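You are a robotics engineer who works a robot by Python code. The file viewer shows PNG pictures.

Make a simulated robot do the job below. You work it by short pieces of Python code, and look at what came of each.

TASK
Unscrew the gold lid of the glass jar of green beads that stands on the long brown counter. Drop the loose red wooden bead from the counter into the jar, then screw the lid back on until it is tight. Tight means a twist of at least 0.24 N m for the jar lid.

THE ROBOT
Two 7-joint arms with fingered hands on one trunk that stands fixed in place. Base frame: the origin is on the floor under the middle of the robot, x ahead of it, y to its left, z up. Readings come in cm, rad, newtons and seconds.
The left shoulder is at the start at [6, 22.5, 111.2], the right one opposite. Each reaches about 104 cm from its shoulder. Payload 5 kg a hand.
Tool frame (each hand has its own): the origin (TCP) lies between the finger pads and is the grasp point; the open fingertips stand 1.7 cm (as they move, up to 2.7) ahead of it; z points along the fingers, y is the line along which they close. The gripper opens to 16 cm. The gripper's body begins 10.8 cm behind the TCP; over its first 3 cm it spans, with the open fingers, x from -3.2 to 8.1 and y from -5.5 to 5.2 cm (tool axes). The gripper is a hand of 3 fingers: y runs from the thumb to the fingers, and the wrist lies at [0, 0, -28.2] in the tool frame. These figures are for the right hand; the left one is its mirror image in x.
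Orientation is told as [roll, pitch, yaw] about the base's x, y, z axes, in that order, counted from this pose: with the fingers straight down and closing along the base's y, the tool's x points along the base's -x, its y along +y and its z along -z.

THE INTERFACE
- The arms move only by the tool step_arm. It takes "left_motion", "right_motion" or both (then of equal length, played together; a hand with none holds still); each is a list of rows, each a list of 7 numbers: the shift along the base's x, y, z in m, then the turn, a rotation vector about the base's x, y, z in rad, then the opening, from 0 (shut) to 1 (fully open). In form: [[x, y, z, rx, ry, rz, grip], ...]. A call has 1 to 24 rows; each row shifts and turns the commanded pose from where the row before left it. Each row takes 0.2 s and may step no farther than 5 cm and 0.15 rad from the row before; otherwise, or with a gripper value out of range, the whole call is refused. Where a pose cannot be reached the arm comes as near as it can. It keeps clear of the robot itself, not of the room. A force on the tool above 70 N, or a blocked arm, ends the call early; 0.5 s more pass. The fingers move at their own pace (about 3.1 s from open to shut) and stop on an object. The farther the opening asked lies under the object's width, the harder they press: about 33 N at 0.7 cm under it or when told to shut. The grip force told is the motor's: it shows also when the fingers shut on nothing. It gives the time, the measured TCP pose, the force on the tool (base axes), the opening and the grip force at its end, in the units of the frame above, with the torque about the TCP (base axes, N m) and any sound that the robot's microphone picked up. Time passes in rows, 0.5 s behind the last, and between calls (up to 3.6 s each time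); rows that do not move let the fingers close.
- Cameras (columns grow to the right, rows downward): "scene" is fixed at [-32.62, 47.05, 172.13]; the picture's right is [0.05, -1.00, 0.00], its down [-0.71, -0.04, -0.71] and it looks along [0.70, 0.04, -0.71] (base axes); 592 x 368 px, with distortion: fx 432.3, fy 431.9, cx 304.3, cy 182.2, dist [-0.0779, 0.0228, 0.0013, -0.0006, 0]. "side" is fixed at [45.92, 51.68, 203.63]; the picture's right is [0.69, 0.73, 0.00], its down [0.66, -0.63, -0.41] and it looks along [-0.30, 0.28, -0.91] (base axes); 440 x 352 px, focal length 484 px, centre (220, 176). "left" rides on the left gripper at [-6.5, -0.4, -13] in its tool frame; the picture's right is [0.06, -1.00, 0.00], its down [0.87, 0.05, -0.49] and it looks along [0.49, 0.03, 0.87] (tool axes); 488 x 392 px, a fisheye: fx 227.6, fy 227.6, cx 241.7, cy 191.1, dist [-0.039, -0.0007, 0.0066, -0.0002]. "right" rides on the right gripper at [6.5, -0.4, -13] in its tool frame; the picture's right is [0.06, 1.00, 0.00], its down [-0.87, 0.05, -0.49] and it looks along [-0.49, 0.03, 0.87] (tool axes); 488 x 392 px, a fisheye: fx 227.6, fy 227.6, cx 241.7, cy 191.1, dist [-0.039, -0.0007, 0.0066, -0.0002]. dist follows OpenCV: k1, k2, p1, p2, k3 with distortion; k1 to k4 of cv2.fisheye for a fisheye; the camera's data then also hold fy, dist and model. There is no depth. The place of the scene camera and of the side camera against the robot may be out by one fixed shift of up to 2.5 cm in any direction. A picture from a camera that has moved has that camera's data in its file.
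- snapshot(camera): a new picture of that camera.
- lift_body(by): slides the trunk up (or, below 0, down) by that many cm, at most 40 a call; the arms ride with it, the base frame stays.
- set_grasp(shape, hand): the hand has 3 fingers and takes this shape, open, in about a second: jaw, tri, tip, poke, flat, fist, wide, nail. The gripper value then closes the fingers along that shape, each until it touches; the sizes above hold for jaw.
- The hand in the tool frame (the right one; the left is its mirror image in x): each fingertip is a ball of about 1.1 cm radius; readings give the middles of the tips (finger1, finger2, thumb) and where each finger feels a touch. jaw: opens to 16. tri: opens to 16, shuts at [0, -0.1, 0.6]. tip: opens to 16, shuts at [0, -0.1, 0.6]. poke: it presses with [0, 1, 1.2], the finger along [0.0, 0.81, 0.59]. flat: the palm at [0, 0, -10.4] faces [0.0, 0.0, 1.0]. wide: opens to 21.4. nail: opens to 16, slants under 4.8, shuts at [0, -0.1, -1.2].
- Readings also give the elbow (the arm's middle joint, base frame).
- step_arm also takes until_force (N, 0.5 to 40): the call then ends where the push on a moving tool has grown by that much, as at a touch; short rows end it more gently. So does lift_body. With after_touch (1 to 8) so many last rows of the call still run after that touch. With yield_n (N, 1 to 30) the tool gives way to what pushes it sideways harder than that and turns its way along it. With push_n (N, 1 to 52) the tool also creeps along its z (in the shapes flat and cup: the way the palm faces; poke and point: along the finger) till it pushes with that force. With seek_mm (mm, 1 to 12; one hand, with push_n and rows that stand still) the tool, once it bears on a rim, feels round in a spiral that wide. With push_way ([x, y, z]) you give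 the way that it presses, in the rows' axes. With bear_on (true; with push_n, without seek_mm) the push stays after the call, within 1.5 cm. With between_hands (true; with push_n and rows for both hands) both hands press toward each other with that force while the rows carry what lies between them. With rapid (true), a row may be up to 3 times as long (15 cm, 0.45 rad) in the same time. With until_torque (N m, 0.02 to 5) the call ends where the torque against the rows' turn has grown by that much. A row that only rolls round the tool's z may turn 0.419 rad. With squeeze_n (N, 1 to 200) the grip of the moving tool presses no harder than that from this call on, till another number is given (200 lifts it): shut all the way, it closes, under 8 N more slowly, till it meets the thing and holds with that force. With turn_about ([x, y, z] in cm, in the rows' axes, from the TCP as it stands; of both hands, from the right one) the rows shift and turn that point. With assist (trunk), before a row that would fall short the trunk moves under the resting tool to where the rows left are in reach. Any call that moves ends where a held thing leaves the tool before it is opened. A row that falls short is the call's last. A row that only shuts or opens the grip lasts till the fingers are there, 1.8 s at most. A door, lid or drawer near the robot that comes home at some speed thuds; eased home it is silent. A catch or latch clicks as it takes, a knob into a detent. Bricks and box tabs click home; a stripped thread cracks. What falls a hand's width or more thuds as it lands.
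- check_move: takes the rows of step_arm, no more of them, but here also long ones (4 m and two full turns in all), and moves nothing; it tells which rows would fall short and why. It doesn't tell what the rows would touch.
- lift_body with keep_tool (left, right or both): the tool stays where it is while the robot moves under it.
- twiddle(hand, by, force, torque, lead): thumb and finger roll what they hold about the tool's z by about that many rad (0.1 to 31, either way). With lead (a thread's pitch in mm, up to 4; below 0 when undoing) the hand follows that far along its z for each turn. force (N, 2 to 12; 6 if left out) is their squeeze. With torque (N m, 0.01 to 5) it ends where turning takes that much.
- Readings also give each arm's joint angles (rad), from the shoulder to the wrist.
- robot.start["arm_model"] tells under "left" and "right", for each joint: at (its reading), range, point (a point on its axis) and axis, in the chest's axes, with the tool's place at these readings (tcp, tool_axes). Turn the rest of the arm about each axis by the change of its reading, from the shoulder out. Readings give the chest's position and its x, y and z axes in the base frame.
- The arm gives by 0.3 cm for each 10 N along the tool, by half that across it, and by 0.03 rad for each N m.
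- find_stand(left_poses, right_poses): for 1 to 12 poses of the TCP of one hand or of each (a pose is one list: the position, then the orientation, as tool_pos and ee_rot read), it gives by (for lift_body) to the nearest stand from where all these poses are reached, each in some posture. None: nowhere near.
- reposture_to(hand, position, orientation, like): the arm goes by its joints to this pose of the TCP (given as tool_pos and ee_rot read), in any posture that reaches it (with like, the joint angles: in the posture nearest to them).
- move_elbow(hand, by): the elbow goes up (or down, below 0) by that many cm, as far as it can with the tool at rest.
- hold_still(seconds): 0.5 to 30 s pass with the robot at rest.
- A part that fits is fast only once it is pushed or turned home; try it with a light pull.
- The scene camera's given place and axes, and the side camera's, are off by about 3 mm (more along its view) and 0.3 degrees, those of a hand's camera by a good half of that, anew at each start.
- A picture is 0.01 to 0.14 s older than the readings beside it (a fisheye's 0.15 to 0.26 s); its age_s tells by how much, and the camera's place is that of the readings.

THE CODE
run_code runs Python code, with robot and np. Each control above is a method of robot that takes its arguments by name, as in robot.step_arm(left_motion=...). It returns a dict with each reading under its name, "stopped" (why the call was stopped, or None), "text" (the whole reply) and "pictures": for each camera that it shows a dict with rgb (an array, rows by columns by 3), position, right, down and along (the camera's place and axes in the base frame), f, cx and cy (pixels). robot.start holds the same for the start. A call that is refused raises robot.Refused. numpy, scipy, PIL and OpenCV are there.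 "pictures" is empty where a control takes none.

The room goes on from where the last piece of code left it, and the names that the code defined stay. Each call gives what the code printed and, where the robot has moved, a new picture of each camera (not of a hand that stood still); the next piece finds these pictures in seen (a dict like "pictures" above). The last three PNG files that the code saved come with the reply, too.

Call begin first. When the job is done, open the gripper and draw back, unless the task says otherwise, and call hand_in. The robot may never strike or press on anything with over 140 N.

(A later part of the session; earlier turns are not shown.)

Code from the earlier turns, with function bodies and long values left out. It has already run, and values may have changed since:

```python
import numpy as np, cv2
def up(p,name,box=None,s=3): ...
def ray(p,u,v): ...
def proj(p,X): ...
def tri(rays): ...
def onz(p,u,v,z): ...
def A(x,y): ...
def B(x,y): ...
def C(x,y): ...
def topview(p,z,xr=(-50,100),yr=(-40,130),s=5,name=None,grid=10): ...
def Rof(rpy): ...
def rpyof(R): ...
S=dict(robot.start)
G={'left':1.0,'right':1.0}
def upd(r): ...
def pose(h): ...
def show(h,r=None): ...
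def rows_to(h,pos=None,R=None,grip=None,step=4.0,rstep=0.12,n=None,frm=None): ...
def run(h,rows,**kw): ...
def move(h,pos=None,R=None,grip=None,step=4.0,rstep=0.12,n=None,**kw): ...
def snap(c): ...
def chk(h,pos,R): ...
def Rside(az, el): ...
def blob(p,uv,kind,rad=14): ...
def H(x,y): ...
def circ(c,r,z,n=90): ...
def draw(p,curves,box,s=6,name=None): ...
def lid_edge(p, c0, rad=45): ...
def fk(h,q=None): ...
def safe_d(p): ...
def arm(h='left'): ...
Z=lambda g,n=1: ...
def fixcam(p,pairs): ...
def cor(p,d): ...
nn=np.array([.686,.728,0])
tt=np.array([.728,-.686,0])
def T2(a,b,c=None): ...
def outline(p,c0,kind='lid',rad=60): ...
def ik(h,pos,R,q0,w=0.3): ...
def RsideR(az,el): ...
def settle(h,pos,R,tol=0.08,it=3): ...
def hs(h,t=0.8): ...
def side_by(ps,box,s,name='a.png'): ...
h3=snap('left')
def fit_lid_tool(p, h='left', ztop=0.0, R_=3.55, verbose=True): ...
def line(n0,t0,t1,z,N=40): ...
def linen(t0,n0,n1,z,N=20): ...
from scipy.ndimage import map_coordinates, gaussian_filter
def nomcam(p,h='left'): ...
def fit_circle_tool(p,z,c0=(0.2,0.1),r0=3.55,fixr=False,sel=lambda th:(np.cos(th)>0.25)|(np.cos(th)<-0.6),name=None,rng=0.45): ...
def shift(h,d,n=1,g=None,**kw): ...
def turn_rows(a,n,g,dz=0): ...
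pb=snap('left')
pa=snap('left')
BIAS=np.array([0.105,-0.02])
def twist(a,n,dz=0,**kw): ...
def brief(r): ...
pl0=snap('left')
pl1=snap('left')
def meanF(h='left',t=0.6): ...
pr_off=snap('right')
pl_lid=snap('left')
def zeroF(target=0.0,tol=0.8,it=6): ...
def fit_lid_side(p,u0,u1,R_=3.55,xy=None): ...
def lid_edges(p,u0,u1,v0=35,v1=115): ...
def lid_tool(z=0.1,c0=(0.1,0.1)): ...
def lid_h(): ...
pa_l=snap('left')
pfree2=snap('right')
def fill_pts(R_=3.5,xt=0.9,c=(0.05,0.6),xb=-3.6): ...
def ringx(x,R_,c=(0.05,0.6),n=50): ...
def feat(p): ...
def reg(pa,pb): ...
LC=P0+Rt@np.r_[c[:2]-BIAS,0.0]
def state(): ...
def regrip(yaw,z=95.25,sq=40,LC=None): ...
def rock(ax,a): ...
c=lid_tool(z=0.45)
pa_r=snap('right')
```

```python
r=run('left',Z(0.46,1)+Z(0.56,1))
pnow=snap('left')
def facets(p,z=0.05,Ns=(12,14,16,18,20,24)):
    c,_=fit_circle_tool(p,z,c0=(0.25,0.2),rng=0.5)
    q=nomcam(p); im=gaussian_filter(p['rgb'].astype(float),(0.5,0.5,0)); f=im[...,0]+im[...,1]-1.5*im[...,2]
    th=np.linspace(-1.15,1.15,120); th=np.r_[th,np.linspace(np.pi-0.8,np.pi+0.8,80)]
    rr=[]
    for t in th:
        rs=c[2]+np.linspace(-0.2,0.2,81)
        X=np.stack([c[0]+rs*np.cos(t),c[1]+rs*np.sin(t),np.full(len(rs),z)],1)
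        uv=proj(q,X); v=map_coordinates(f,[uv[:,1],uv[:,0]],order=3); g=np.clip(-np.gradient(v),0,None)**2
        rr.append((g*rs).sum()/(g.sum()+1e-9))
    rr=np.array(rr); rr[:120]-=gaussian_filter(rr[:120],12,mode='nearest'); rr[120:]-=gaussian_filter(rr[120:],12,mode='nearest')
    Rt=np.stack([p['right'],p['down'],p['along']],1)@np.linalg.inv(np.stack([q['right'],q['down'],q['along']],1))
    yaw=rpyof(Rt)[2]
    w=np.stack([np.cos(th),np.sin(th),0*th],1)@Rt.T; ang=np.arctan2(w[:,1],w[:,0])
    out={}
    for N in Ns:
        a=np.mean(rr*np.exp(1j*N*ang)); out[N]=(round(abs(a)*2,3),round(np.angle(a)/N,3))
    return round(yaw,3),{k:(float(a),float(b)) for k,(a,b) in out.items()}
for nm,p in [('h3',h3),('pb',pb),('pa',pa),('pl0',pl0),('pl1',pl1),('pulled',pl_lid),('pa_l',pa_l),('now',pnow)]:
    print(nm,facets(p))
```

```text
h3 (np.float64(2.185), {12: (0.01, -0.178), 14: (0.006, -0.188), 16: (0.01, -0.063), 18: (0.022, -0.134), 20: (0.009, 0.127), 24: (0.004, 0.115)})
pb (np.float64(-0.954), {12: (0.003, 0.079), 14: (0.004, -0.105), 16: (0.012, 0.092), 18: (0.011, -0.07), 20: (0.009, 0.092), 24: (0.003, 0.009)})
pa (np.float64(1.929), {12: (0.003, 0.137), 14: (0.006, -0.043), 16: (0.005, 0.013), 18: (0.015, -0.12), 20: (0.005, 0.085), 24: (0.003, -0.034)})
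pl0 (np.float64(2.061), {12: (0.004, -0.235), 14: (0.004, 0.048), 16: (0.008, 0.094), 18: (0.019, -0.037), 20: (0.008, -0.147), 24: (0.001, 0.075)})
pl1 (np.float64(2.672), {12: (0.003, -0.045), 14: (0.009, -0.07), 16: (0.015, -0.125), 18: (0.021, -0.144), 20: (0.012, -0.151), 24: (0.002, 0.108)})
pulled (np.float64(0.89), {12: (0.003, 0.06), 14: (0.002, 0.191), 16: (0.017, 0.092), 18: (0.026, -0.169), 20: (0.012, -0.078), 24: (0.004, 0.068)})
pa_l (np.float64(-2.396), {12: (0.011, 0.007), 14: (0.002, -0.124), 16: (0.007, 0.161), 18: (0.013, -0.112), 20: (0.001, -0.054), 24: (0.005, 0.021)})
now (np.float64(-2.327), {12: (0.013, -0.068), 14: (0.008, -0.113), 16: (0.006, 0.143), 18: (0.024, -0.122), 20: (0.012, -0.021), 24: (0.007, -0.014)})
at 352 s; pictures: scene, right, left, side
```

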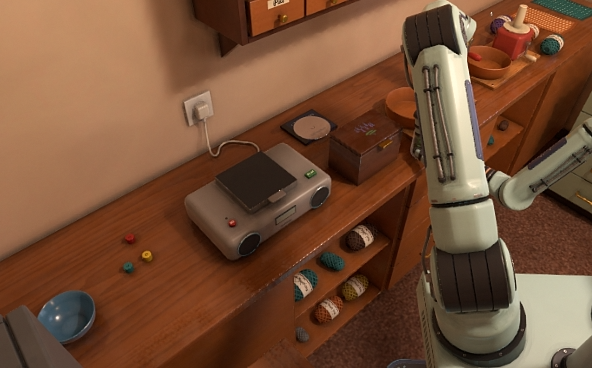

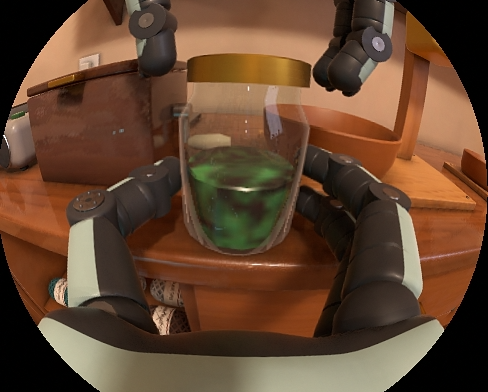

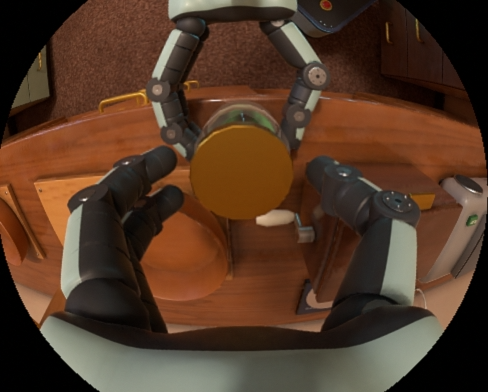

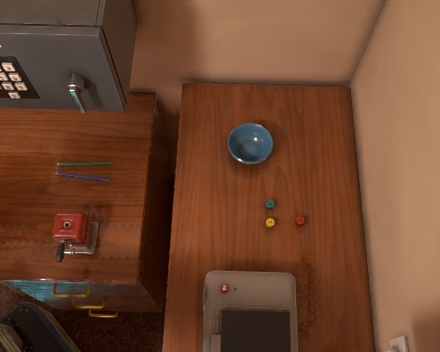

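```python
r=shift('left',[0,0,-0.85],3); show('left')
c=lid_tool(); print(c); Rt=pose('left')[1]
shift('left',Rt@np.array([c[0]-BIAS[0]-0.05,c[1]-BIAS[1]-0.2,0]))
run('left',Z(0.3,4),squeeze_n=10); run('left',Z(0.0,3),squeeze_n=200); hs('both',0.6)
print(zeroF(4.0)); c=lid_tool(); print(c); CL=np.r_[c[:2]-BIAS,0]; c00=c.copy()
prevT=0
for i in range(16):
    r=twist(-0.035,1); brief(r); p=snap('left'); c=fit_circle_tool(p,0.1,c0=c[:2])[0]; print('    ',c,facets(p,Ns=(18,))[1],state())
    T=S['left_torque'][2]
    if T>1.5 or abs(c[0]-c00[0])>0.4 or r['stopped'] or (T<prevT-0.3): break
    prevT=max(prevT,T)
```

```text
left t 353.1 pos [67.13, 16.5, 95.35] rot [-0.009, -0.003, -2.329] F [-1.2, 0.7, -0.3] T [0.0, 0.0, 0.02] w 8.96 gf 0.0 stop None
[0.111 0.123 3.528]
left t 357.0 pos [67.17, 16.58, 95.29] rot [-0.012, -0.005, -2.326] F [-1.5, 0.4, 0.2] T [0.02, 0.04, 0.06] w 5.95 gf 32.6 stop None
   meanF [-1.05, 0.35, -0.08] tips [[-1.57, 3.9, 0.56], [1.46, 4.1, 0.58], [0.0, -4.19, 0.51]] touch [[-1.27, 3.18, 0.65], [1.22, 3.43, 0.57], [0.2, -3.41, 0.35]]
right t 357.0 pos [66.59, 15.99, 88.05] rot [-0.796, 1.561, -3.121] F [0.9, -0.1, 2.3] T [-0.01, 0.03, -0.04] w 6.93 gf 33.0 stop None
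   meanF [1.14, 0.1, 1.69] tips [[1.46, 4.43, 0.59], [-1.48, 4.71, 0.59], [0.06, -4.63, 0.43]] touch [[1.51, 3.79, 0.77], [-1.46, 4.03, 0.56], [-0.06, -3.79, 0.47]]
[-1.92  0.57  3.39]
[0.323 0.26  3.616]
yaw -2.349 z 95.25 q7 -0.69 LF [-0.7, -0.3, 3.8] LT [-0.04, -0.05, 0.43] RF [1.0, 1.3, -0.5] RT [-0.15, -0.07, -0.43] w 5.95 6.93 None []
     [0.323 0.267 3.614] {18: (0.016, -0.14)} ([7.52, -0.023, 0.006], 'spin 0.001 ty -0.003 tz 0.028 shift [ 0.05 -0.03 -0.01]')
yaw -2.373 z 95.26 q7 -0.71 LF [-0.7, 1.0, 3.2] LT [-0.04, -0.03, 0.69] RF [1.2, 0.8, -0.4] RT [-0.09, -0.1, -0.57] w 5.95 6.93 None []
     [0.318 0.272 3.615] {18: (0.014, -0.156)} ([7.514, -0.023, 0.006], 'spin -0.005 ty -0.004 tz 0.025 shift [ 0.05 -0.03 -0.02]')
yaw -2.407 z 95.22 q7 -0.73 LF [-0.9, -0.3, 2.5] LT [-0.05, -0.05, 1.01] RF [1.9, 2.1, -0.3] RT [-0.17, -0.07, -0.92] w 5.98 6.97 None []
     [0.301 0.276 3.612] {18: (0.011, 0.161)} ([7.522, -0.023, 0.003], 'spin -0.012 ty -0.004 tz 0.024 shift [ 0.05 -0.02 -0.02]')
yaw -2.432 z 95.21 q7 -0.76 LF [-0.9, -0.8, 2.6] LT [-0.03, 0.02, 1.15] RF [3.0, 1.6, -0.2] RT [-0.14, -0.11, -1.05] w 5.98 6.94 None []
     [0.291 0.275 3.612] {18: (0.012, 0.138)} ([7.525, -0.024, 0.003], 'spin -0.017 ty -0.003 tz 0.024 shift [ 0.05 -0.05 -0.02]')
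yaw -2.479 z 95.24 q7 -0.81 LF [1.2, 1.2, 2.2] LT [-0.11, -0.09, 0.71] RF [0.7, 0.3, 0.7] RT [-0.1, -0.06, -0.61] w 5.92 6.94 None []
     [0.075 0.198 3.633] {18: (0.011, 0.162)} ([7.522, -0.024, 0.001], 'spin -0.015 ty -0.002 tz 0.018 shift [ 0.05 -0.07 -0.02]')
at 365 s; pictures: scene, right, left, side
```

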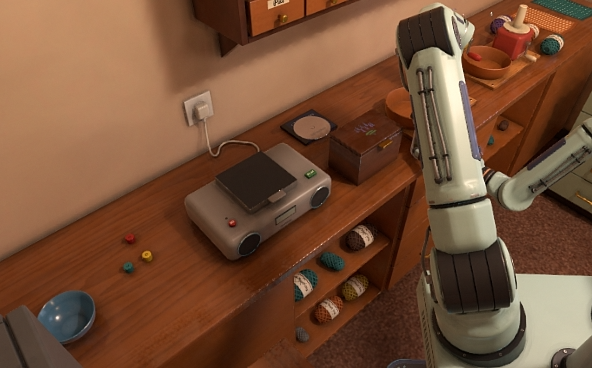

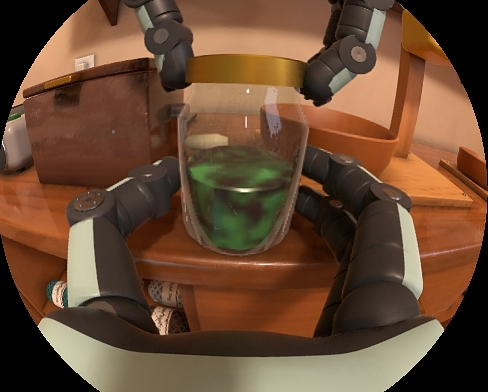

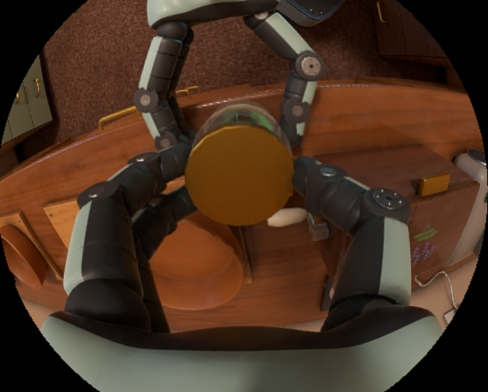

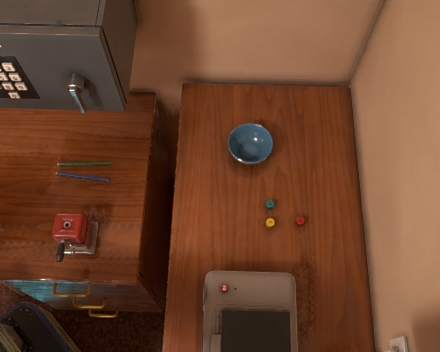

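```python
def right_yaw():
    Rt=pose('right')[1]; return np.arctan2(Rt[1,2],Rt[0,2])
print('right yaw loaded',right_yaw())
r=twist(0.07,2); brief(r)
r=run('left',Z(0.3,2),squeeze_n=6)
r=run('left',Z(0.44,1)+Z(0.54,1)); hs('both',0.6)
for i in range(3):
    p=snap('left'); print(facets(p,Ns=(18,)),state(),right_yaw())
side_by([pnow,p],(160,90,330,260),4,'a.png')
```

```text
right yaw loaded 0.7986027272617721
yaw -2.435 z 95.23 q7 -0.77 LF [0.9, 2.2, 3.5] LT [-0.06, -0.03, -0.07] RF [0.2, -1.8, 1.4] RT [-0.05, 0.0, 0.01] w 5.92 6.94 None []
left t 369.8 pos [67.14, 16.71, 95.05] rot [-0.002, -0.008, -2.435] F [0.3, -0.1, 0.7] T [0.01, 0.0, 0.03] w 8.53 gf 0.1 stop None
   meanF [0.25, 0.46, 0.46] tips [[-1.49, 5.25, 0.57], [1.54, 5.3, 0.6], [-0.03, -5.49, 0.52]] touch None
right t 369.8 pos [66.56, 16.13, 87.95] rot [-0.453, 1.563, -2.777] F [-0.2, -0.6, -0.3] T [-0.13, -0.04, -0.04] w 6.95 gf 32.6 stop None
   meanF [-0.8, -0.78, 0.29] tips [[1.46, 4.43, 0.59], [-1.47, 4.64, 0.54], [-0.01, -4.65, 0.46]] touch [[1.45, 3.65, 0.65], [-1.52, 3.97, 0.6], [0.0, -3.8, 0.41]]
(np.float64(-2.433), {18: (0.014, -0.131)}) ([7.546, -0.025, -0.002], 'spin -0.010 ty -0.004 tz 0.028 shift [ 0.05 -0.07 -0.04]') 0.817604613466566
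(np.float64(-2.433), {18: (0.015, -0.135)}) ([7.548, -0.025, -0.002], 'spin -0.009 ty -0.003 tz 0.027 shift [ 0.05 -0.07 -0.04]') 0.817604613466566
(np.float64(-2.433), {18: (0.015, -0.136)}) ([7.548, -0.025, -0.002], 'spin -0.009 ty -0.003 tz 0.027 shift [ 0.06 -0.07 -0.04]') 0.817604613466566
at 370 s; pictures: scene, right, left, side, a.png
```

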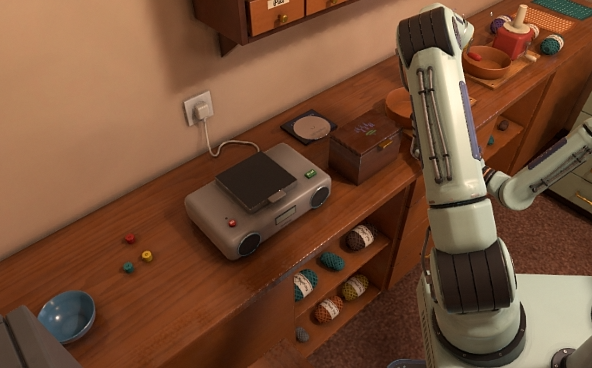

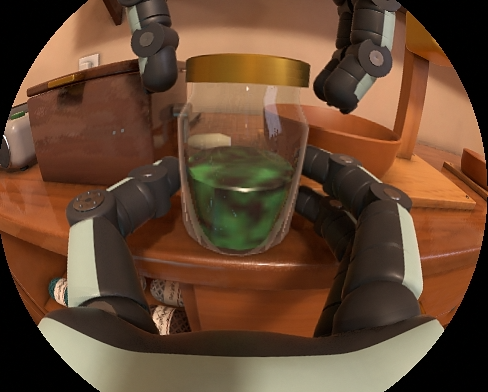

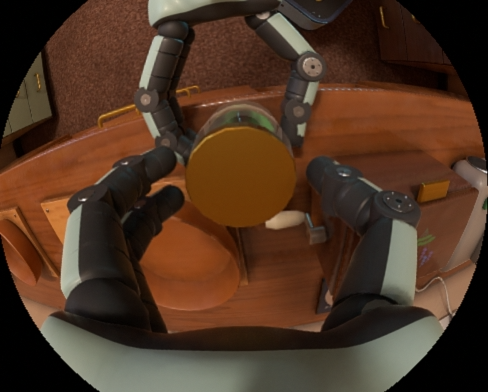

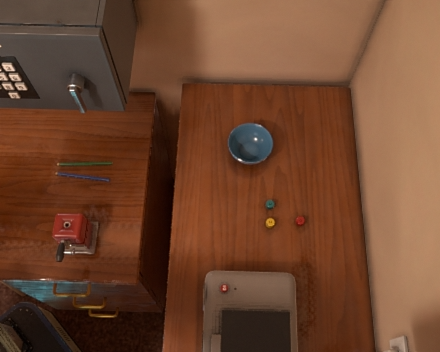

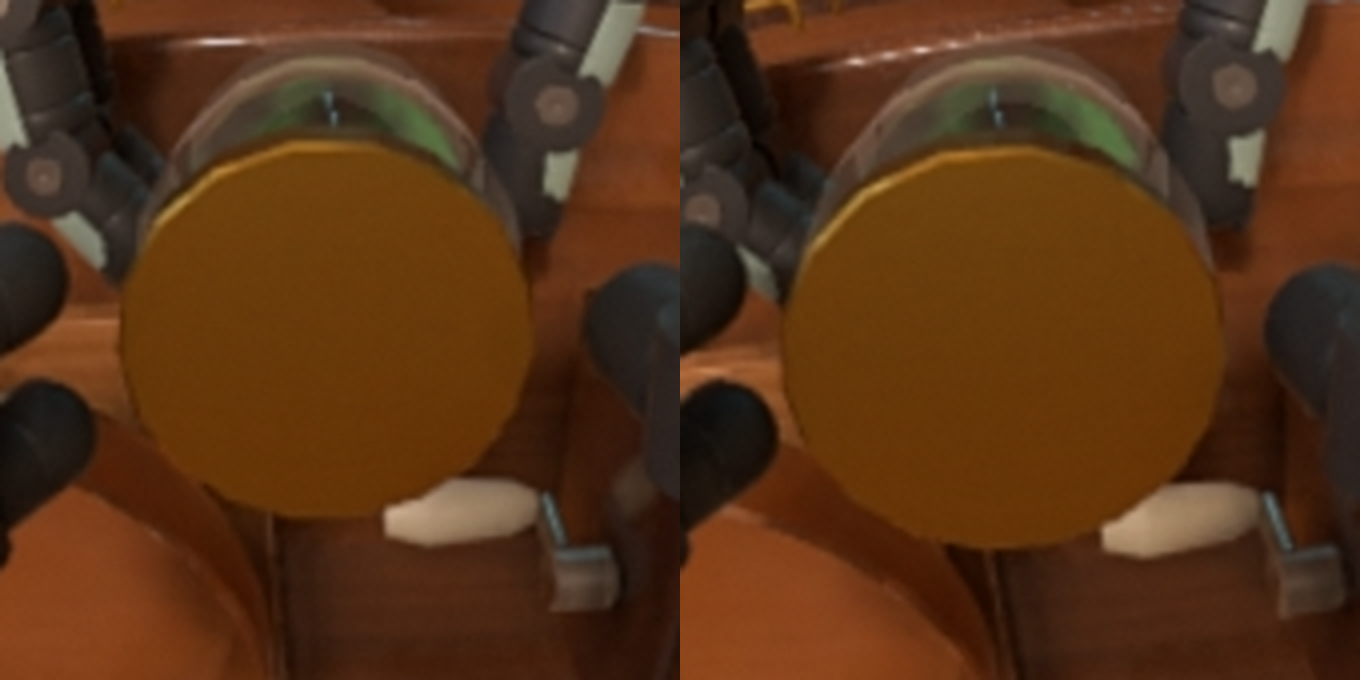

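```python
def grip_here(sq=200,dx=0.0):
    c=lid_tool(); Rt=pose('left')[1]
    shift('left',Rt@np.array([c[0]-BIAS[0]+dx,c[1]-BIAS[1]-0.2,0]))
    run('left',Z(0.3,4),squeeze_n=10); run('left',Z(0.0,3),squeeze_n=sq); hs('both',0.6)
    c=lid_tool(); print('lid in tool',c); return c
c=grip_here(); CL=np.r_[c[:2]-BIAS,0]; print(zeroF(3.0))
for i in range(8):
    r=twist(-0.025,1); brief(r)
    if S['left_torque'][2]>0.88: break
def watch(t):
    r=upd(robot.hold_still(seconds=t)); p=snap('left')
    print('t',S['time'],'LF',S['left_mean force'],'LT',S['left_torque'],'RT',S['right_torque'],fit_circle_tool(p,0.1)[0],facets(p,Ns=(18,))[1],state())
for t in [1,4,10,20,25]: watch(t)
```

```text
left t 373.4 pos [67.19, 16.72, 94.99] rot [0.0, -0.006, -2.437] F [-0.7, 0.3, -0.4] T [0.03, 0.01, -0.08] w 5.93 gf 33.1 stop None
   meanF [-0.21, 0.79, -0.38] tips [[-1.54, 4.0, 0.55], [1.5, 4.03, 0.52], [-0.01, -4.1, 0.49]] touch [[-1.34, 3.37, 0.59], [1.23, 3.38, 0.67], [-0.2, -3.27, 0.34]]
right t 373.4 pos [66.56, 16.11, 87.96] rot [-0.673, 1.562, -2.993] F [-0.4, -1.0, 1.0] T [-0.06, -0.02, 0.05] w 6.95 gf 32.9 stop None
   meanF [-0.44, -0.88, 0.65] tips [[1.46, 4.43, 0.59], [-1.56, 4.68, 0.61], [0.0, -4.62, 0.49]] touch [[1.53, 3.85, 0.63], [-1.46, 3.8, 0.57], [-0.06, -3.79, 0.49]]
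lid in tool [0.222 0.266 3.693]
[-0.23  0.75  2.45]
yaw -2.452 z 94.97 q7 -0.78 LF [-0.1, 1.1, 2.6] LT [-0.08, -0.06, 0.21] RF [-0.5, -0.7, -0.3] RT [-0.15, -0.1, -0.2] w 5.93 6.94 None []
yaw -2.470 z 95.03 q7 -0.79 LF [0.0, 0.8, 2.7] LT [-0.05, -0.02, 0.42] RF [-0.8, 0.4, 0.0] RT [-0.15, -0.14, -0.46] w 5.93 6.94 None []
yaw -2.488 z 95.03 q7 -0.81 LF [1.4, 0.4, 3.2] LT [-0.14, -0.12, 0.56] RF [-1.3, -0.1, 0.8] RT [-0.11, -0.1, -0.5] w 5.92 6.94 None []
yaw -2.508 z 95.04 q7 -0.83 LF [3.0, 0.0, 0.8] LT [-0.05, -0.12, 0.8] RF [-1.7, 1.0, 0.7] RT [-0.1, -0.1, -0.73] w 5.89 6.94 None []
yaw -2.531 z 95.03 q7 -0.85 LF [2.4, 0.4, 2.1] LT [-0.11, -0.13, 0.89] RF [-0.1, -0.2, -0.1] RT [-0.08, -0.12, -0.77] w 5.86 6.92 None []
t 378.9 LF [2.21, 0.49, 2.76] LT [-0.15, -0.17, 0.89] RT [-0.03, -0.1, -0.82] [0.158 0.263 3.699] {18: (0.019, 0.171)} ([7.527, -0.024, 0.001], 'spin -0.019 ty -0.003 tz 0.020 shift [ 0.06 -0.04 -0.03]')
t 382.9 LF [2.21, 0.52, 2.38] LT [-0.12, -0.14, 0.92] RT [-0.06, -0.09, -0.83] [0.158 0.263 3.701] {18: (0.019, 0.17)} ([7.521, -0.023, 0.003], 'spin -0.018 ty -0.002 tz 0.020 shift [ 0.05 -0.04 -0.02]')
t 392.9 LF [2.36, 0.47, 2.5] LT [-0.16, -0.14, 0.88] RT [-0.09, -0.07, -0.81] [0.159 0.264 3.701] {18: (0.02, 0.171)} ([7.53, -0.024, 0.001], 'spin -0.019 ty -0.002 tz 0.021 shift [ 0.05 -0.03 -0.02]')
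t 412.9 LF [2.58, 0.51, 2.41] LT [-0.15, -0.15, 0.9] RT [-0.01, -0.08, -0.88] [0.155 0.263 3.696] {18: (0.019, -0.174)} ([7.516, -0.023, 0.006], 'spin -0.017 ty -0.002 tz 0.023 shift [ 0.06 -0.03 -0.02]')
t 437.9 LF [2.68, 0.4, 2.27] LT [-0.13, -0.13, 0.86] RT [-0.04, -0.11, -0.81] [0.155 0.257 3.701] {18: (0.021, 0.174)} ([7.515, -0.023, 0.007], 'spin -0.019 ty -0.003 tz 0.024 shift [ 0.06 -0.03 -0.03]')
at 438 s; pictures: scene, right, left, side
```

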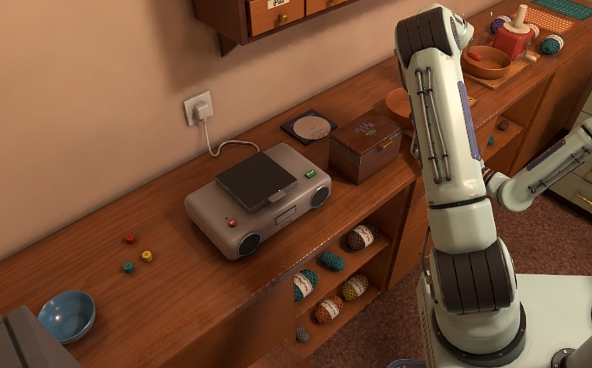

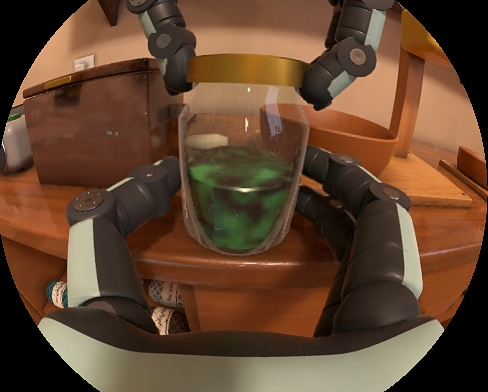

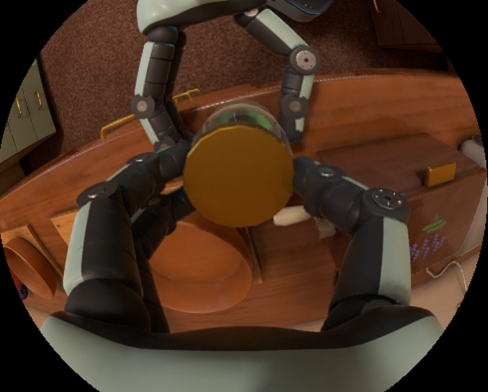

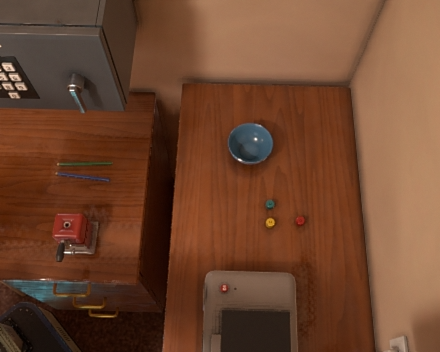

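```python
def zeroT(it=5):
    for i in range(it):
        T=S['left_torque'][2]
        if abs(T)<0.08: break
        twist(float(np.clip(T*0.09,-0.1,0.1)),1)
def rel():
    p=snap('right'); l=fit_lid_side(p,200,298)[0]; s=reg(pr_off,p).replace('[',' ').replace(']',' ').split()
    spin,ty,tz,dx=float(s[1]),float(s[3]),float(s[5]),float(s[7])
    ph=facets(snap('left'),Ns=(18,))[1][18][1]
    d=(ph-spin-(right_yaw()-0.818)+0.124+0.1745)%0.349-0.1745
    return 'dh %.3f dty %.3f dtz %.3f dspin %.3f'%(l[0]-dx,l[3]-ty,l[4]-tz,d)
def setF(target,tol=2.0,it=8):
    for i in range(it):
        F=meanF()
        if abs(F[2]-target)<tol: break
        r=shift('left',[0,0,np.clip((F[2]-target)*0.045,-0.45,0.45)],2)
        if r['stopped']: print(r['stopped']); break
    return F
def ramp_twist(sgn,Tmax):
    pk=0
    for i in range(8):
        r=twist(sgn*0.03,1); T=-sgn*S['left_torque'][2]
        if T>Tmax or T<pk-0.2 or r['stopped']: break
        pk=max(pk,T)
    print('  twist',sgn,'T %.2f pk %.2f'%(T,pk),S['left_ft_force'],rel(),lid_tool(),r['stopped']); return T>Tmax
zeroT(); print(setF(-2),rel())
k=0
for i in range(7):
    r=rock(nn,-0.02); k+=1; T=np.array(S['left_torque']); F=S['left_ft_force']
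    if abs(T@nn)>0.85 or np.hypot(F[0],F[1])>14: break
print('rock Mn %.2f'%(T@nn),F,rel())
r=rock(nn,0.02*k); show('left')
for tgt in [20,-14]:
    print(setF(tgt),rel())
    ok=ramp_twist(+1,0.75); zeroT()
    ok2=ramp_twist(-1,0.75); zeroT()
    if not(ok and ok2): break
print(setF(0),rel()); show('left'); show('right')
```

```text
[ 2.45 -0.87 -1.91] dh 7.466 dty -0.019 dtz -0.019 dspin 0.004
rock Mn 0.90 [0.5, 1.6, -3.7] dh 7.484 dty -0.020 dtz -0.024 dspin -0.020
left t 446.5 pos [67.09, 16.78, 95.07] rot [0.003, -0.004, -2.458] F [2.4, 0.0, -3.9] T [-0.19, -0.21, 0.05] w 5.84 gf 33.0 stop None
[-0.37  4.42 19.95] dh 7.453 dty -0.018 dtz -0.019 dspin -0.005
  twist 1 T 0.78 pk 0.60 [-3.3, 3.8, 20.3] dh 7.450 dty -0.017 dtz -0.018 dspin -0.004 [0.167 0.21  3.723] None
  twist -1 T 0.79 pk 0.51 [2.2, 1.7, 18.7] dh 7.451 dty -0.019 dtz -0.017 dspin -0.025 [0.185 0.213 3.732] None
[  2.61  -0.04 -12.23] dh 7.514 dty -0.023 dtz -0.022 dspin -0.002
  twist 1 T 0.94 pk 0.65 [0.5, 0.6, -12.4] dh 7.487 dty -0.022 dtz -0.016 dspin 0.029 [0.082 0.285 3.72 ] None
  twist -1 T 0.87 pk 0.74 [1.3, -0.5, -12.2] dh 7.483 dty -0.023 dtz -0.014 dspin -0.021 [0.063 0.277 3.725] None
[ 1.14  0.92 -1.15] dh 7.451 dty -0.019 dtz -0.008 dspin -0.013
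left t 473.3 pos [67.18, 16.82, 95.02] rot [0.004, -0.002, -2.512] F [1.1, 1.2, -1.2] T [-0.17, -0.13, 0.15] w 5.87 gf 32.9 stop None
right t 473.3 pos [66.58, 16.03, 87.82] rot [-1.177, 1.559, 2.776] F [-0.1, -1.5, 3.3] T [0.13, 0.02, -0.17] w 6.99 gf 33.0 stop None
at 473 s; pictures: scene, right, side
```

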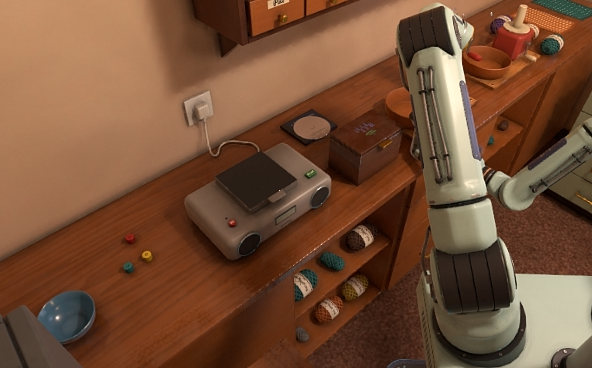

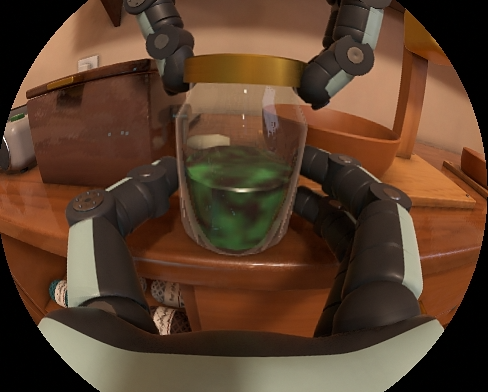

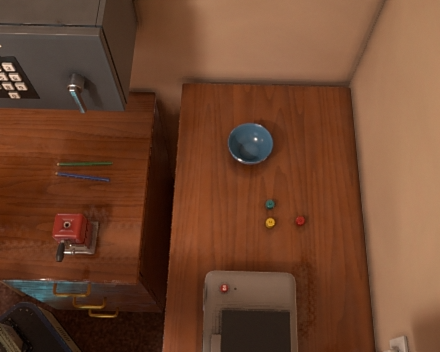

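```python
zeroT()
r=run('left',Z(0.3,2),squeeze_n=6)
r=run('left',Z(0.44,1)+Z(0.54,1)); hs('both',0.6)
c=lid_tool(); P0,Rt=pose('left'); LC=P0+Rt@np.r_[c[:2]-BIAS,0.0]; print(LC)
r=shift('left',[0,0,3.0],3)
r=run('left',Z(0.13,2),squeeze_n=200)
Ry=Rof([0,0,-2.33])
r=move('left',[LC[0],LC[1],98.0],Ry,step=1.0)
r=shift('left',[0,0,-1.2],12,until_force=2); r=hs('left',0.6)
def rel2():
    p=snap('right'); top,bot=lid_edges(p,198,300); s=reg(pr_off,p).replace('[',' ').replace(']',' ').split()
    return 'bot v',[round(float(np.median(bot[(bot[:,0]>=a)&(bot[:,0]<b),1])),2) for a,b in [(198,215),(240,260),(285,300)]],'jar',s[1],s[3],s[5],s[7:10]
def press(Fmax,step=0.3):
    for i in range(16):
        r=shift('left',[0,0,-step],2); rr=upd(robot.hold_still(seconds=0.5)); F=np.array(S['left_mean force'])
        print(S['left_tool_pos'],F,S['right_mean force'],[t is not None for t in (rr.get('left_touch') or [])],*rel2(),r['stopped'])
        if F[2]>Fmax-3 or r['stopped'] or np.hypot(F[0],F[1])>12: break
print(*rel2())
press(50)
up(snap('right'),'b.png',(160,0,360,270),4)
r=shift('left',[0,0,4.0],10); show('left'); print(*rel2())
```

```text
left t 477.2 pos [67.16, 16.84, 95.01] rot [-0.008, -0.006, -2.504] F [0.0, 0.6, -0.8] T [-0.01, -0.02, 0.02] w 8.59 gf 0.1 stop None
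   meanF [0.02, 0.32, 0.11] tips [[-1.5, 5.43, 0.53], [1.55, 5.39, 0.55], [-0.02, -5.54, 0.45]] touch None
right t 477.2 pos [66.49, 16.07, 88.04] rot [-0.693, 1.562, -3.013] F [-1.3, 0.3, 0.3] T [-0.06, -0.04, 0.02] w 6.98 gf 32.4 stop None
   meanF [-1.5, 0.43, -0.21] tips [[1.52, 4.4, 0.63], [-1.46, 4.69, 0.57], [0.06, -4.71, 0.52]] touch [[1.52, 3.71, 0.63], [-1.56, 3.96, 0.49], [-0.03, -3.92, 0.56]]
[67.37701081 16.70831372 95.00754406]
left t 481.2 pos [67.36, 16.64, 98.04] rot [0.005, 0.001, -2.33] F [0.3, 0.4, -0.1] T [0.0, 0.03, -0.04] w 2.08 gf 0.0 stop None
left t 483.6 pos [67.58, 16.6, 97.58] rot [0.005, 0.003, -2.332] F [0.7, -0.5, 0.6] T [-0.05, 0.01, 0.0] w 2.03 gf 0.0 stop None
   meanF [0.51, -0.44, 1.29] tips [[-1.5, 2.08, 0.77], [1.55, 2.05, 0.63], [0.1, -2.15, 0.48]] touch [[-2.08, 1.95, 1.94], None, None]
bot v [81.7, 82.8, 85.7] jar -0.010 -0.007 0.030 ['0.05', '-0.07', '-0.04']
[67.55, 16.67, 97.44] [ 0.69 -0.85  4.07] [-1.45, 0.95, -1.05] [True, True, False] bot v [81.8, 82.85, 85.7] jar -0.008 -0.008 0.029 ['0.06', '-0.05', '-0.04'] None
[67.43, 16.55, 97.37] [ 0.76 -0.41  9.69] [-0.54, 0.78, -2.36] [True, True, True] bot v [81.9, 82.85, 85.7] jar -0.007 -0.008 0.030 ['0.05', '-0.06', '-0.03'] None
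[67.45, 16.51, 97.38] [ 0.23  0.55 15.99] [-0.69, 0.19, -3.2] [True, True, True] bot v [82.0, 82.9, 85.8] jar -0.006 -0.008 0.030 ['0.05', '-0.04', '-0.04'] None
[67.46, 16.51, 97.37] [-1.59  1.4  22.25] [0.74, 0.33, -3.72] [True, True, True] bot v [82.1, 82.95, 85.8] jar -0.006 -0.007 0.031 ['0.05', '-0.02', '-0.04'] None
[67.48, 16.49, 97.38] [-2.28  1.43 27.85] [2.04, -0.24, -5.07] [True, True, True] bot v [82.2, 83.05, 85.8] jar -0.004 -0.009 0.031 ['0.04', '-0.01', '-0.03'] None
[67.54, 16.63, 97.28] [-3.89  1.71 34.24] [2.45, -0.94, -6.11] [True, True, True] bot v [82.3, 83.2, 86.0] jar -0.003 -0.009 0.031 ['0.04', '0.', '-0.03'] None
[67.53, 16.64, 97.27] [-4.12  3.37 40.05] [2.67, -0.84, -6.75] [True, True, True] bot v [82.3, 83.2, 86.0] jar -0.002 -0.009 0.031 ['0.04', '0.01', '-0.03'] None
[67.55, 16.61, 97.28] [-4.65  3.4  45.43] [3.6, -0.46, -7.59] [True, True, True] bot v [82.4, 83.25, 86.1] jar -0.001 -0.010 0.030 ['0.04', '0.01', '-0.03'] None
[67.51, 16.65, 97.28] [-4.99  4.86 51.71] [4.34, 0.3, -8.03] [True, True, True] bot v [82.4, 83.45, 86.3] jar -0.001 -0.009 0.030 ['0.04', '0.02', '-0.03'] None
left t 497.8 pos [67.5, 16.66, 98.8] rot [0.003, 0.004, -2.331] F [0.0, -1.1, -0.8] T [0.0, 0.02, -0.03] w 2.19 gf 0.1 stop None
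bot v [81.8, 82.95, 85.9] jar 0.001 -0.006 0.033 ['0.04', '0.01', '-0.03']
at 498 s; pictures: scene, right, left, side, b.png
```

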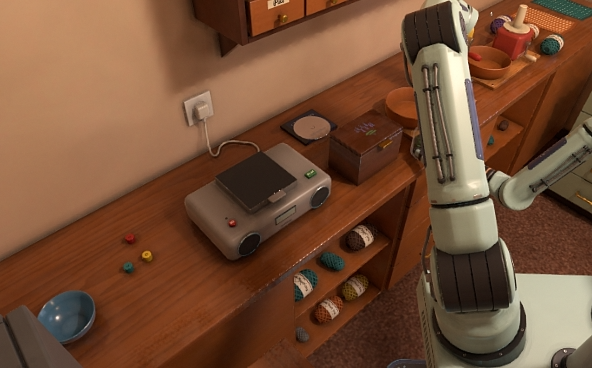

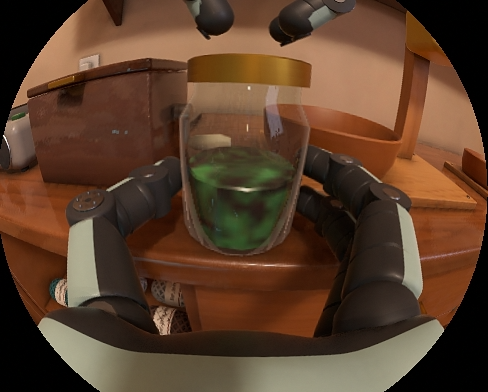

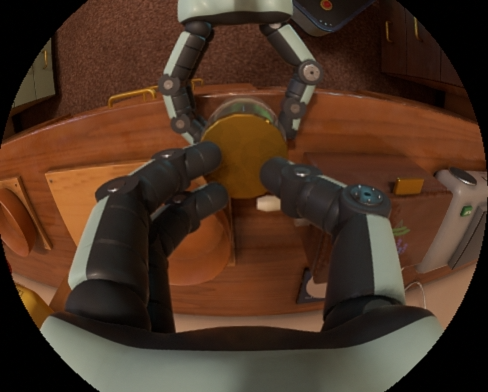

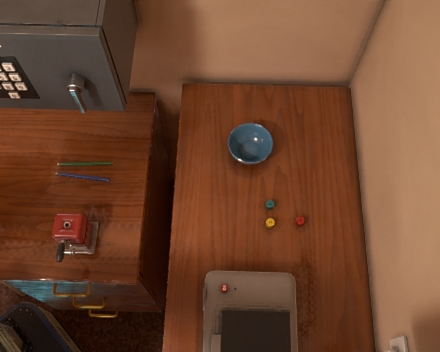

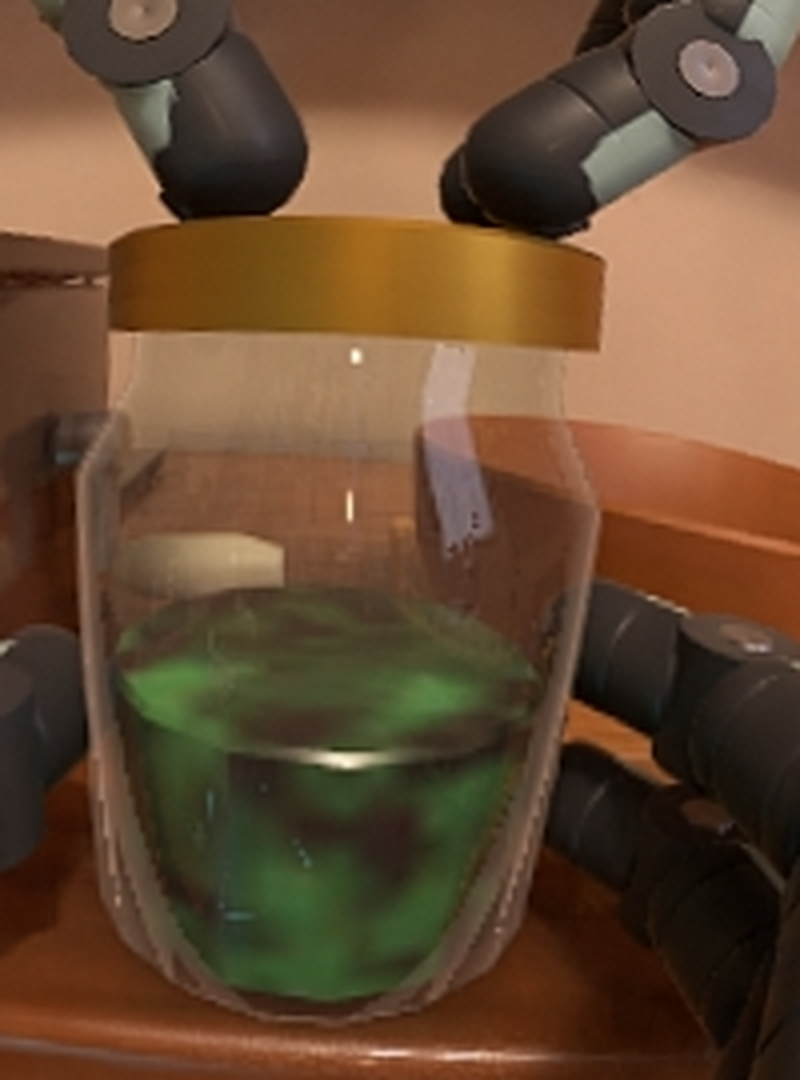

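```python
LC=np.array([67.35,16.6,95.2])
move('left',[LC[0],LC[1],98.3],Rof([0,0,-2.2]),grip=0.56,step=1.5); run('left',Z(0.56,1))
move('left',[LC[0],LC[1],95.2],Rof([0,0,-2.2]),step=0.7,until_force=3)
c=grip_here(dx=-0.25); CL=np.r_[c[:2]-BIAS,0]; print(zeroF(0.0),rel())
r=twist(-0.28,3); brief(r); print(lid_tool(),rel())
zeroT(); show('left'); print(rel())
```

```text
left t 498.7 pos [67.42, 16.64, 98.29] rot [0.001, 0.001, -2.199] F [0.1, 0.3, 0.4] T [-0.01, -0.03, -0.03] w 6.5 gf 0.1 stop None
left t 500.9 pos [67.35, 16.6, 95.19] rot [0.001, 0.001, -2.199] F [0.4, 0.7, -0.3] T [-0.02, 0.06, -0.04] w 8.92 gf 0.2 stop None
left t 505.3 pos [66.95, 16.4, 95.03] rot [0.002, -0.003, -2.197] F [1.1, 0.5, 1.2] T [-0.12, -0.15, 0.01] w 5.85 gf 32.6 stop None
   meanF [0.77, -0.3, 0.03] tips [[-1.51, 3.88, 0.61], [1.52, 4.07, 0.61], [0.05, -4.01, 0.36]] touch [[-1.09, 3.16, 0.64], [1.34, 3.38, 0.55], [0.14, -3.29, 0.2]]
right t 505.3 pos [66.48, 16.13, 87.92] rot [-1.072, 1.56, 2.893] F [-0.3, 0.3, 2.7] T [0.07, 0.11, 0.02] w 6.95 gf 32.4 stop None
   meanF [-0.67, -0.13, 2.41] tips [[1.5, 4.59, 0.53], [-1.46, 4.74, 0.58], [0.08, -4.61, 0.37]] touch [[1.45, 3.79, 0.73], [-1.45, 4.0, 0.69], [0.09, -3.67, 0.48]]
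lid in tool [0.535 0.251 3.675]
[ 1.   -0.38 -0.08] dh 7.438 dty -0.016 dtz -0.014 dspin 0.034
yaw -2.433 z 95.23 q7 -0.76 LF [-0.4, -3.6, 0.3] LT [-0.11, -0.13, 1.6] RF [1.0, 4.3, 3.9] RT [-0.08, 0.06, -1.57] w 5.85 6.98 None []
[0.757 0.283 3.633] dh 7.390 dty -0.012 dtz -0.007 dspin -0.017
left t 509.0 pos [66.9, 16.47, 95.16] rot [0.002, -0.002, -2.297] F [-1.0, -1.9, -2.0] T [-0.14, -0.13, 0.07] w 5.79 gf 32.9 stop None
dh 7.381 dty -0.015 dtz -0.009 dspin -0.055
at 509 s; pictures: scene, right, left, side
```

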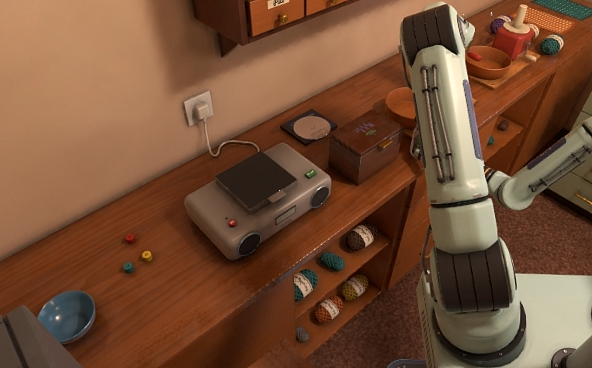

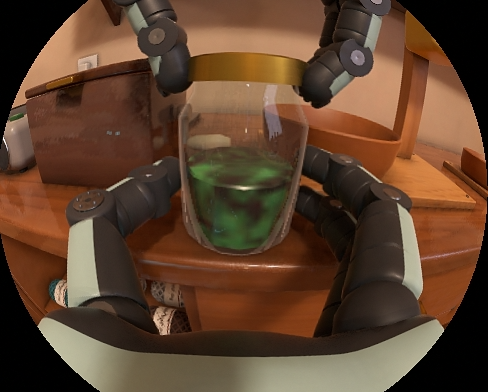

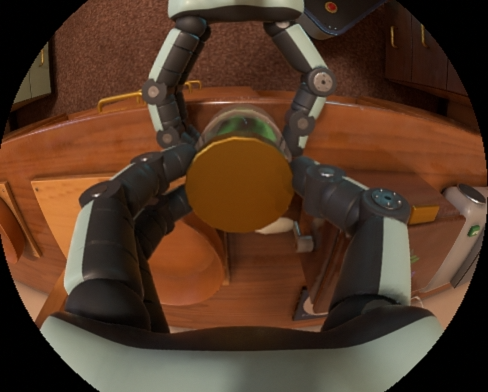

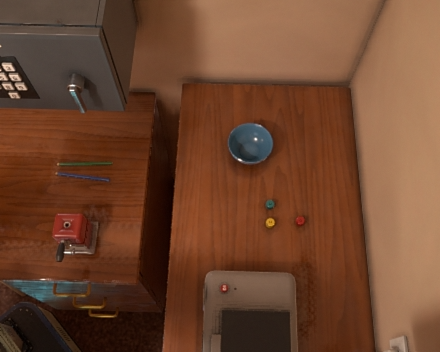

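```python
def letgo():
    run('left',Z(0.3,2),squeeze_n=6)
    run('left',Z(0.44,1)+Z(0.56,1)); hs('both',0.6)
letgo()
for i in range(2): print(rel(),state(),*rel2())
print(facets(snap('left'),Ns=(18,)),right_yaw())
side_by([pfree2,snap('right')],(160,30,330,270),4,'b.png')
```

```text
left t 512.3 pos [66.96, 16.65, 95.33] rot [-0.002, -0.002, -2.299] F [0.0, 0.0, -0.1] T [0.03, -0.01, 0.0] w 9.03 gf 0.0 stop None
   meanF [-0.05, 0.03, 0.22] tips [[-1.57, 5.48, 0.64], [1.54, 5.49, 0.81], [0.04, -5.73, 0.48]] touch None
right t 512.3 pos [66.61, 16.08, 87.99] rot [-0.686, 1.563, -3.008] F [-1.5, 1.3, 1.4] T [-0.03, -0.1, 0.02] w 6.96 gf 33.0 stop None
   meanF [-0.73, 0.63, 0.18] tips [[1.52, 4.49, 0.5], [-1.53, 4.67, 0.59], [0.01, -4.61, 0.48]] touch [[1.52, 3.84, 0.64], [-1.49, 3.97, 0.6], [-0.04, -3.78, 0.45]]
dh 7.473 dty -0.021 dtz -0.023 dspin -0.031 ([7.527, -0.025, 0.008], 'spin -0.016 ty -0.005 tz 0.029 shift [ 0.06 -0.05 -0.03]') bot v [81.7, 82.8, 85.7] jar -0.016 -0.006 0.029 ['0.06', '-0.05', '-0.02']
dh 7.470 dty -0.020 dtz -0.022 dspin -0.022 ([7.531, -0.025, 0.006], 'spin -0.016 ty -0.005 tz 0.029 shift [ 0.06 -0.05 -0.02]') bot v [81.7, 82.8, 85.6] jar -0.016 -0.005 0.028 ['0.06', '-0.05', '-0.02']
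(np.float64(-2.296), {18: (0.009, -0.146)}) 0.8196075501844148
at 512 s; pictures: scene, right, left, side, b.png
```

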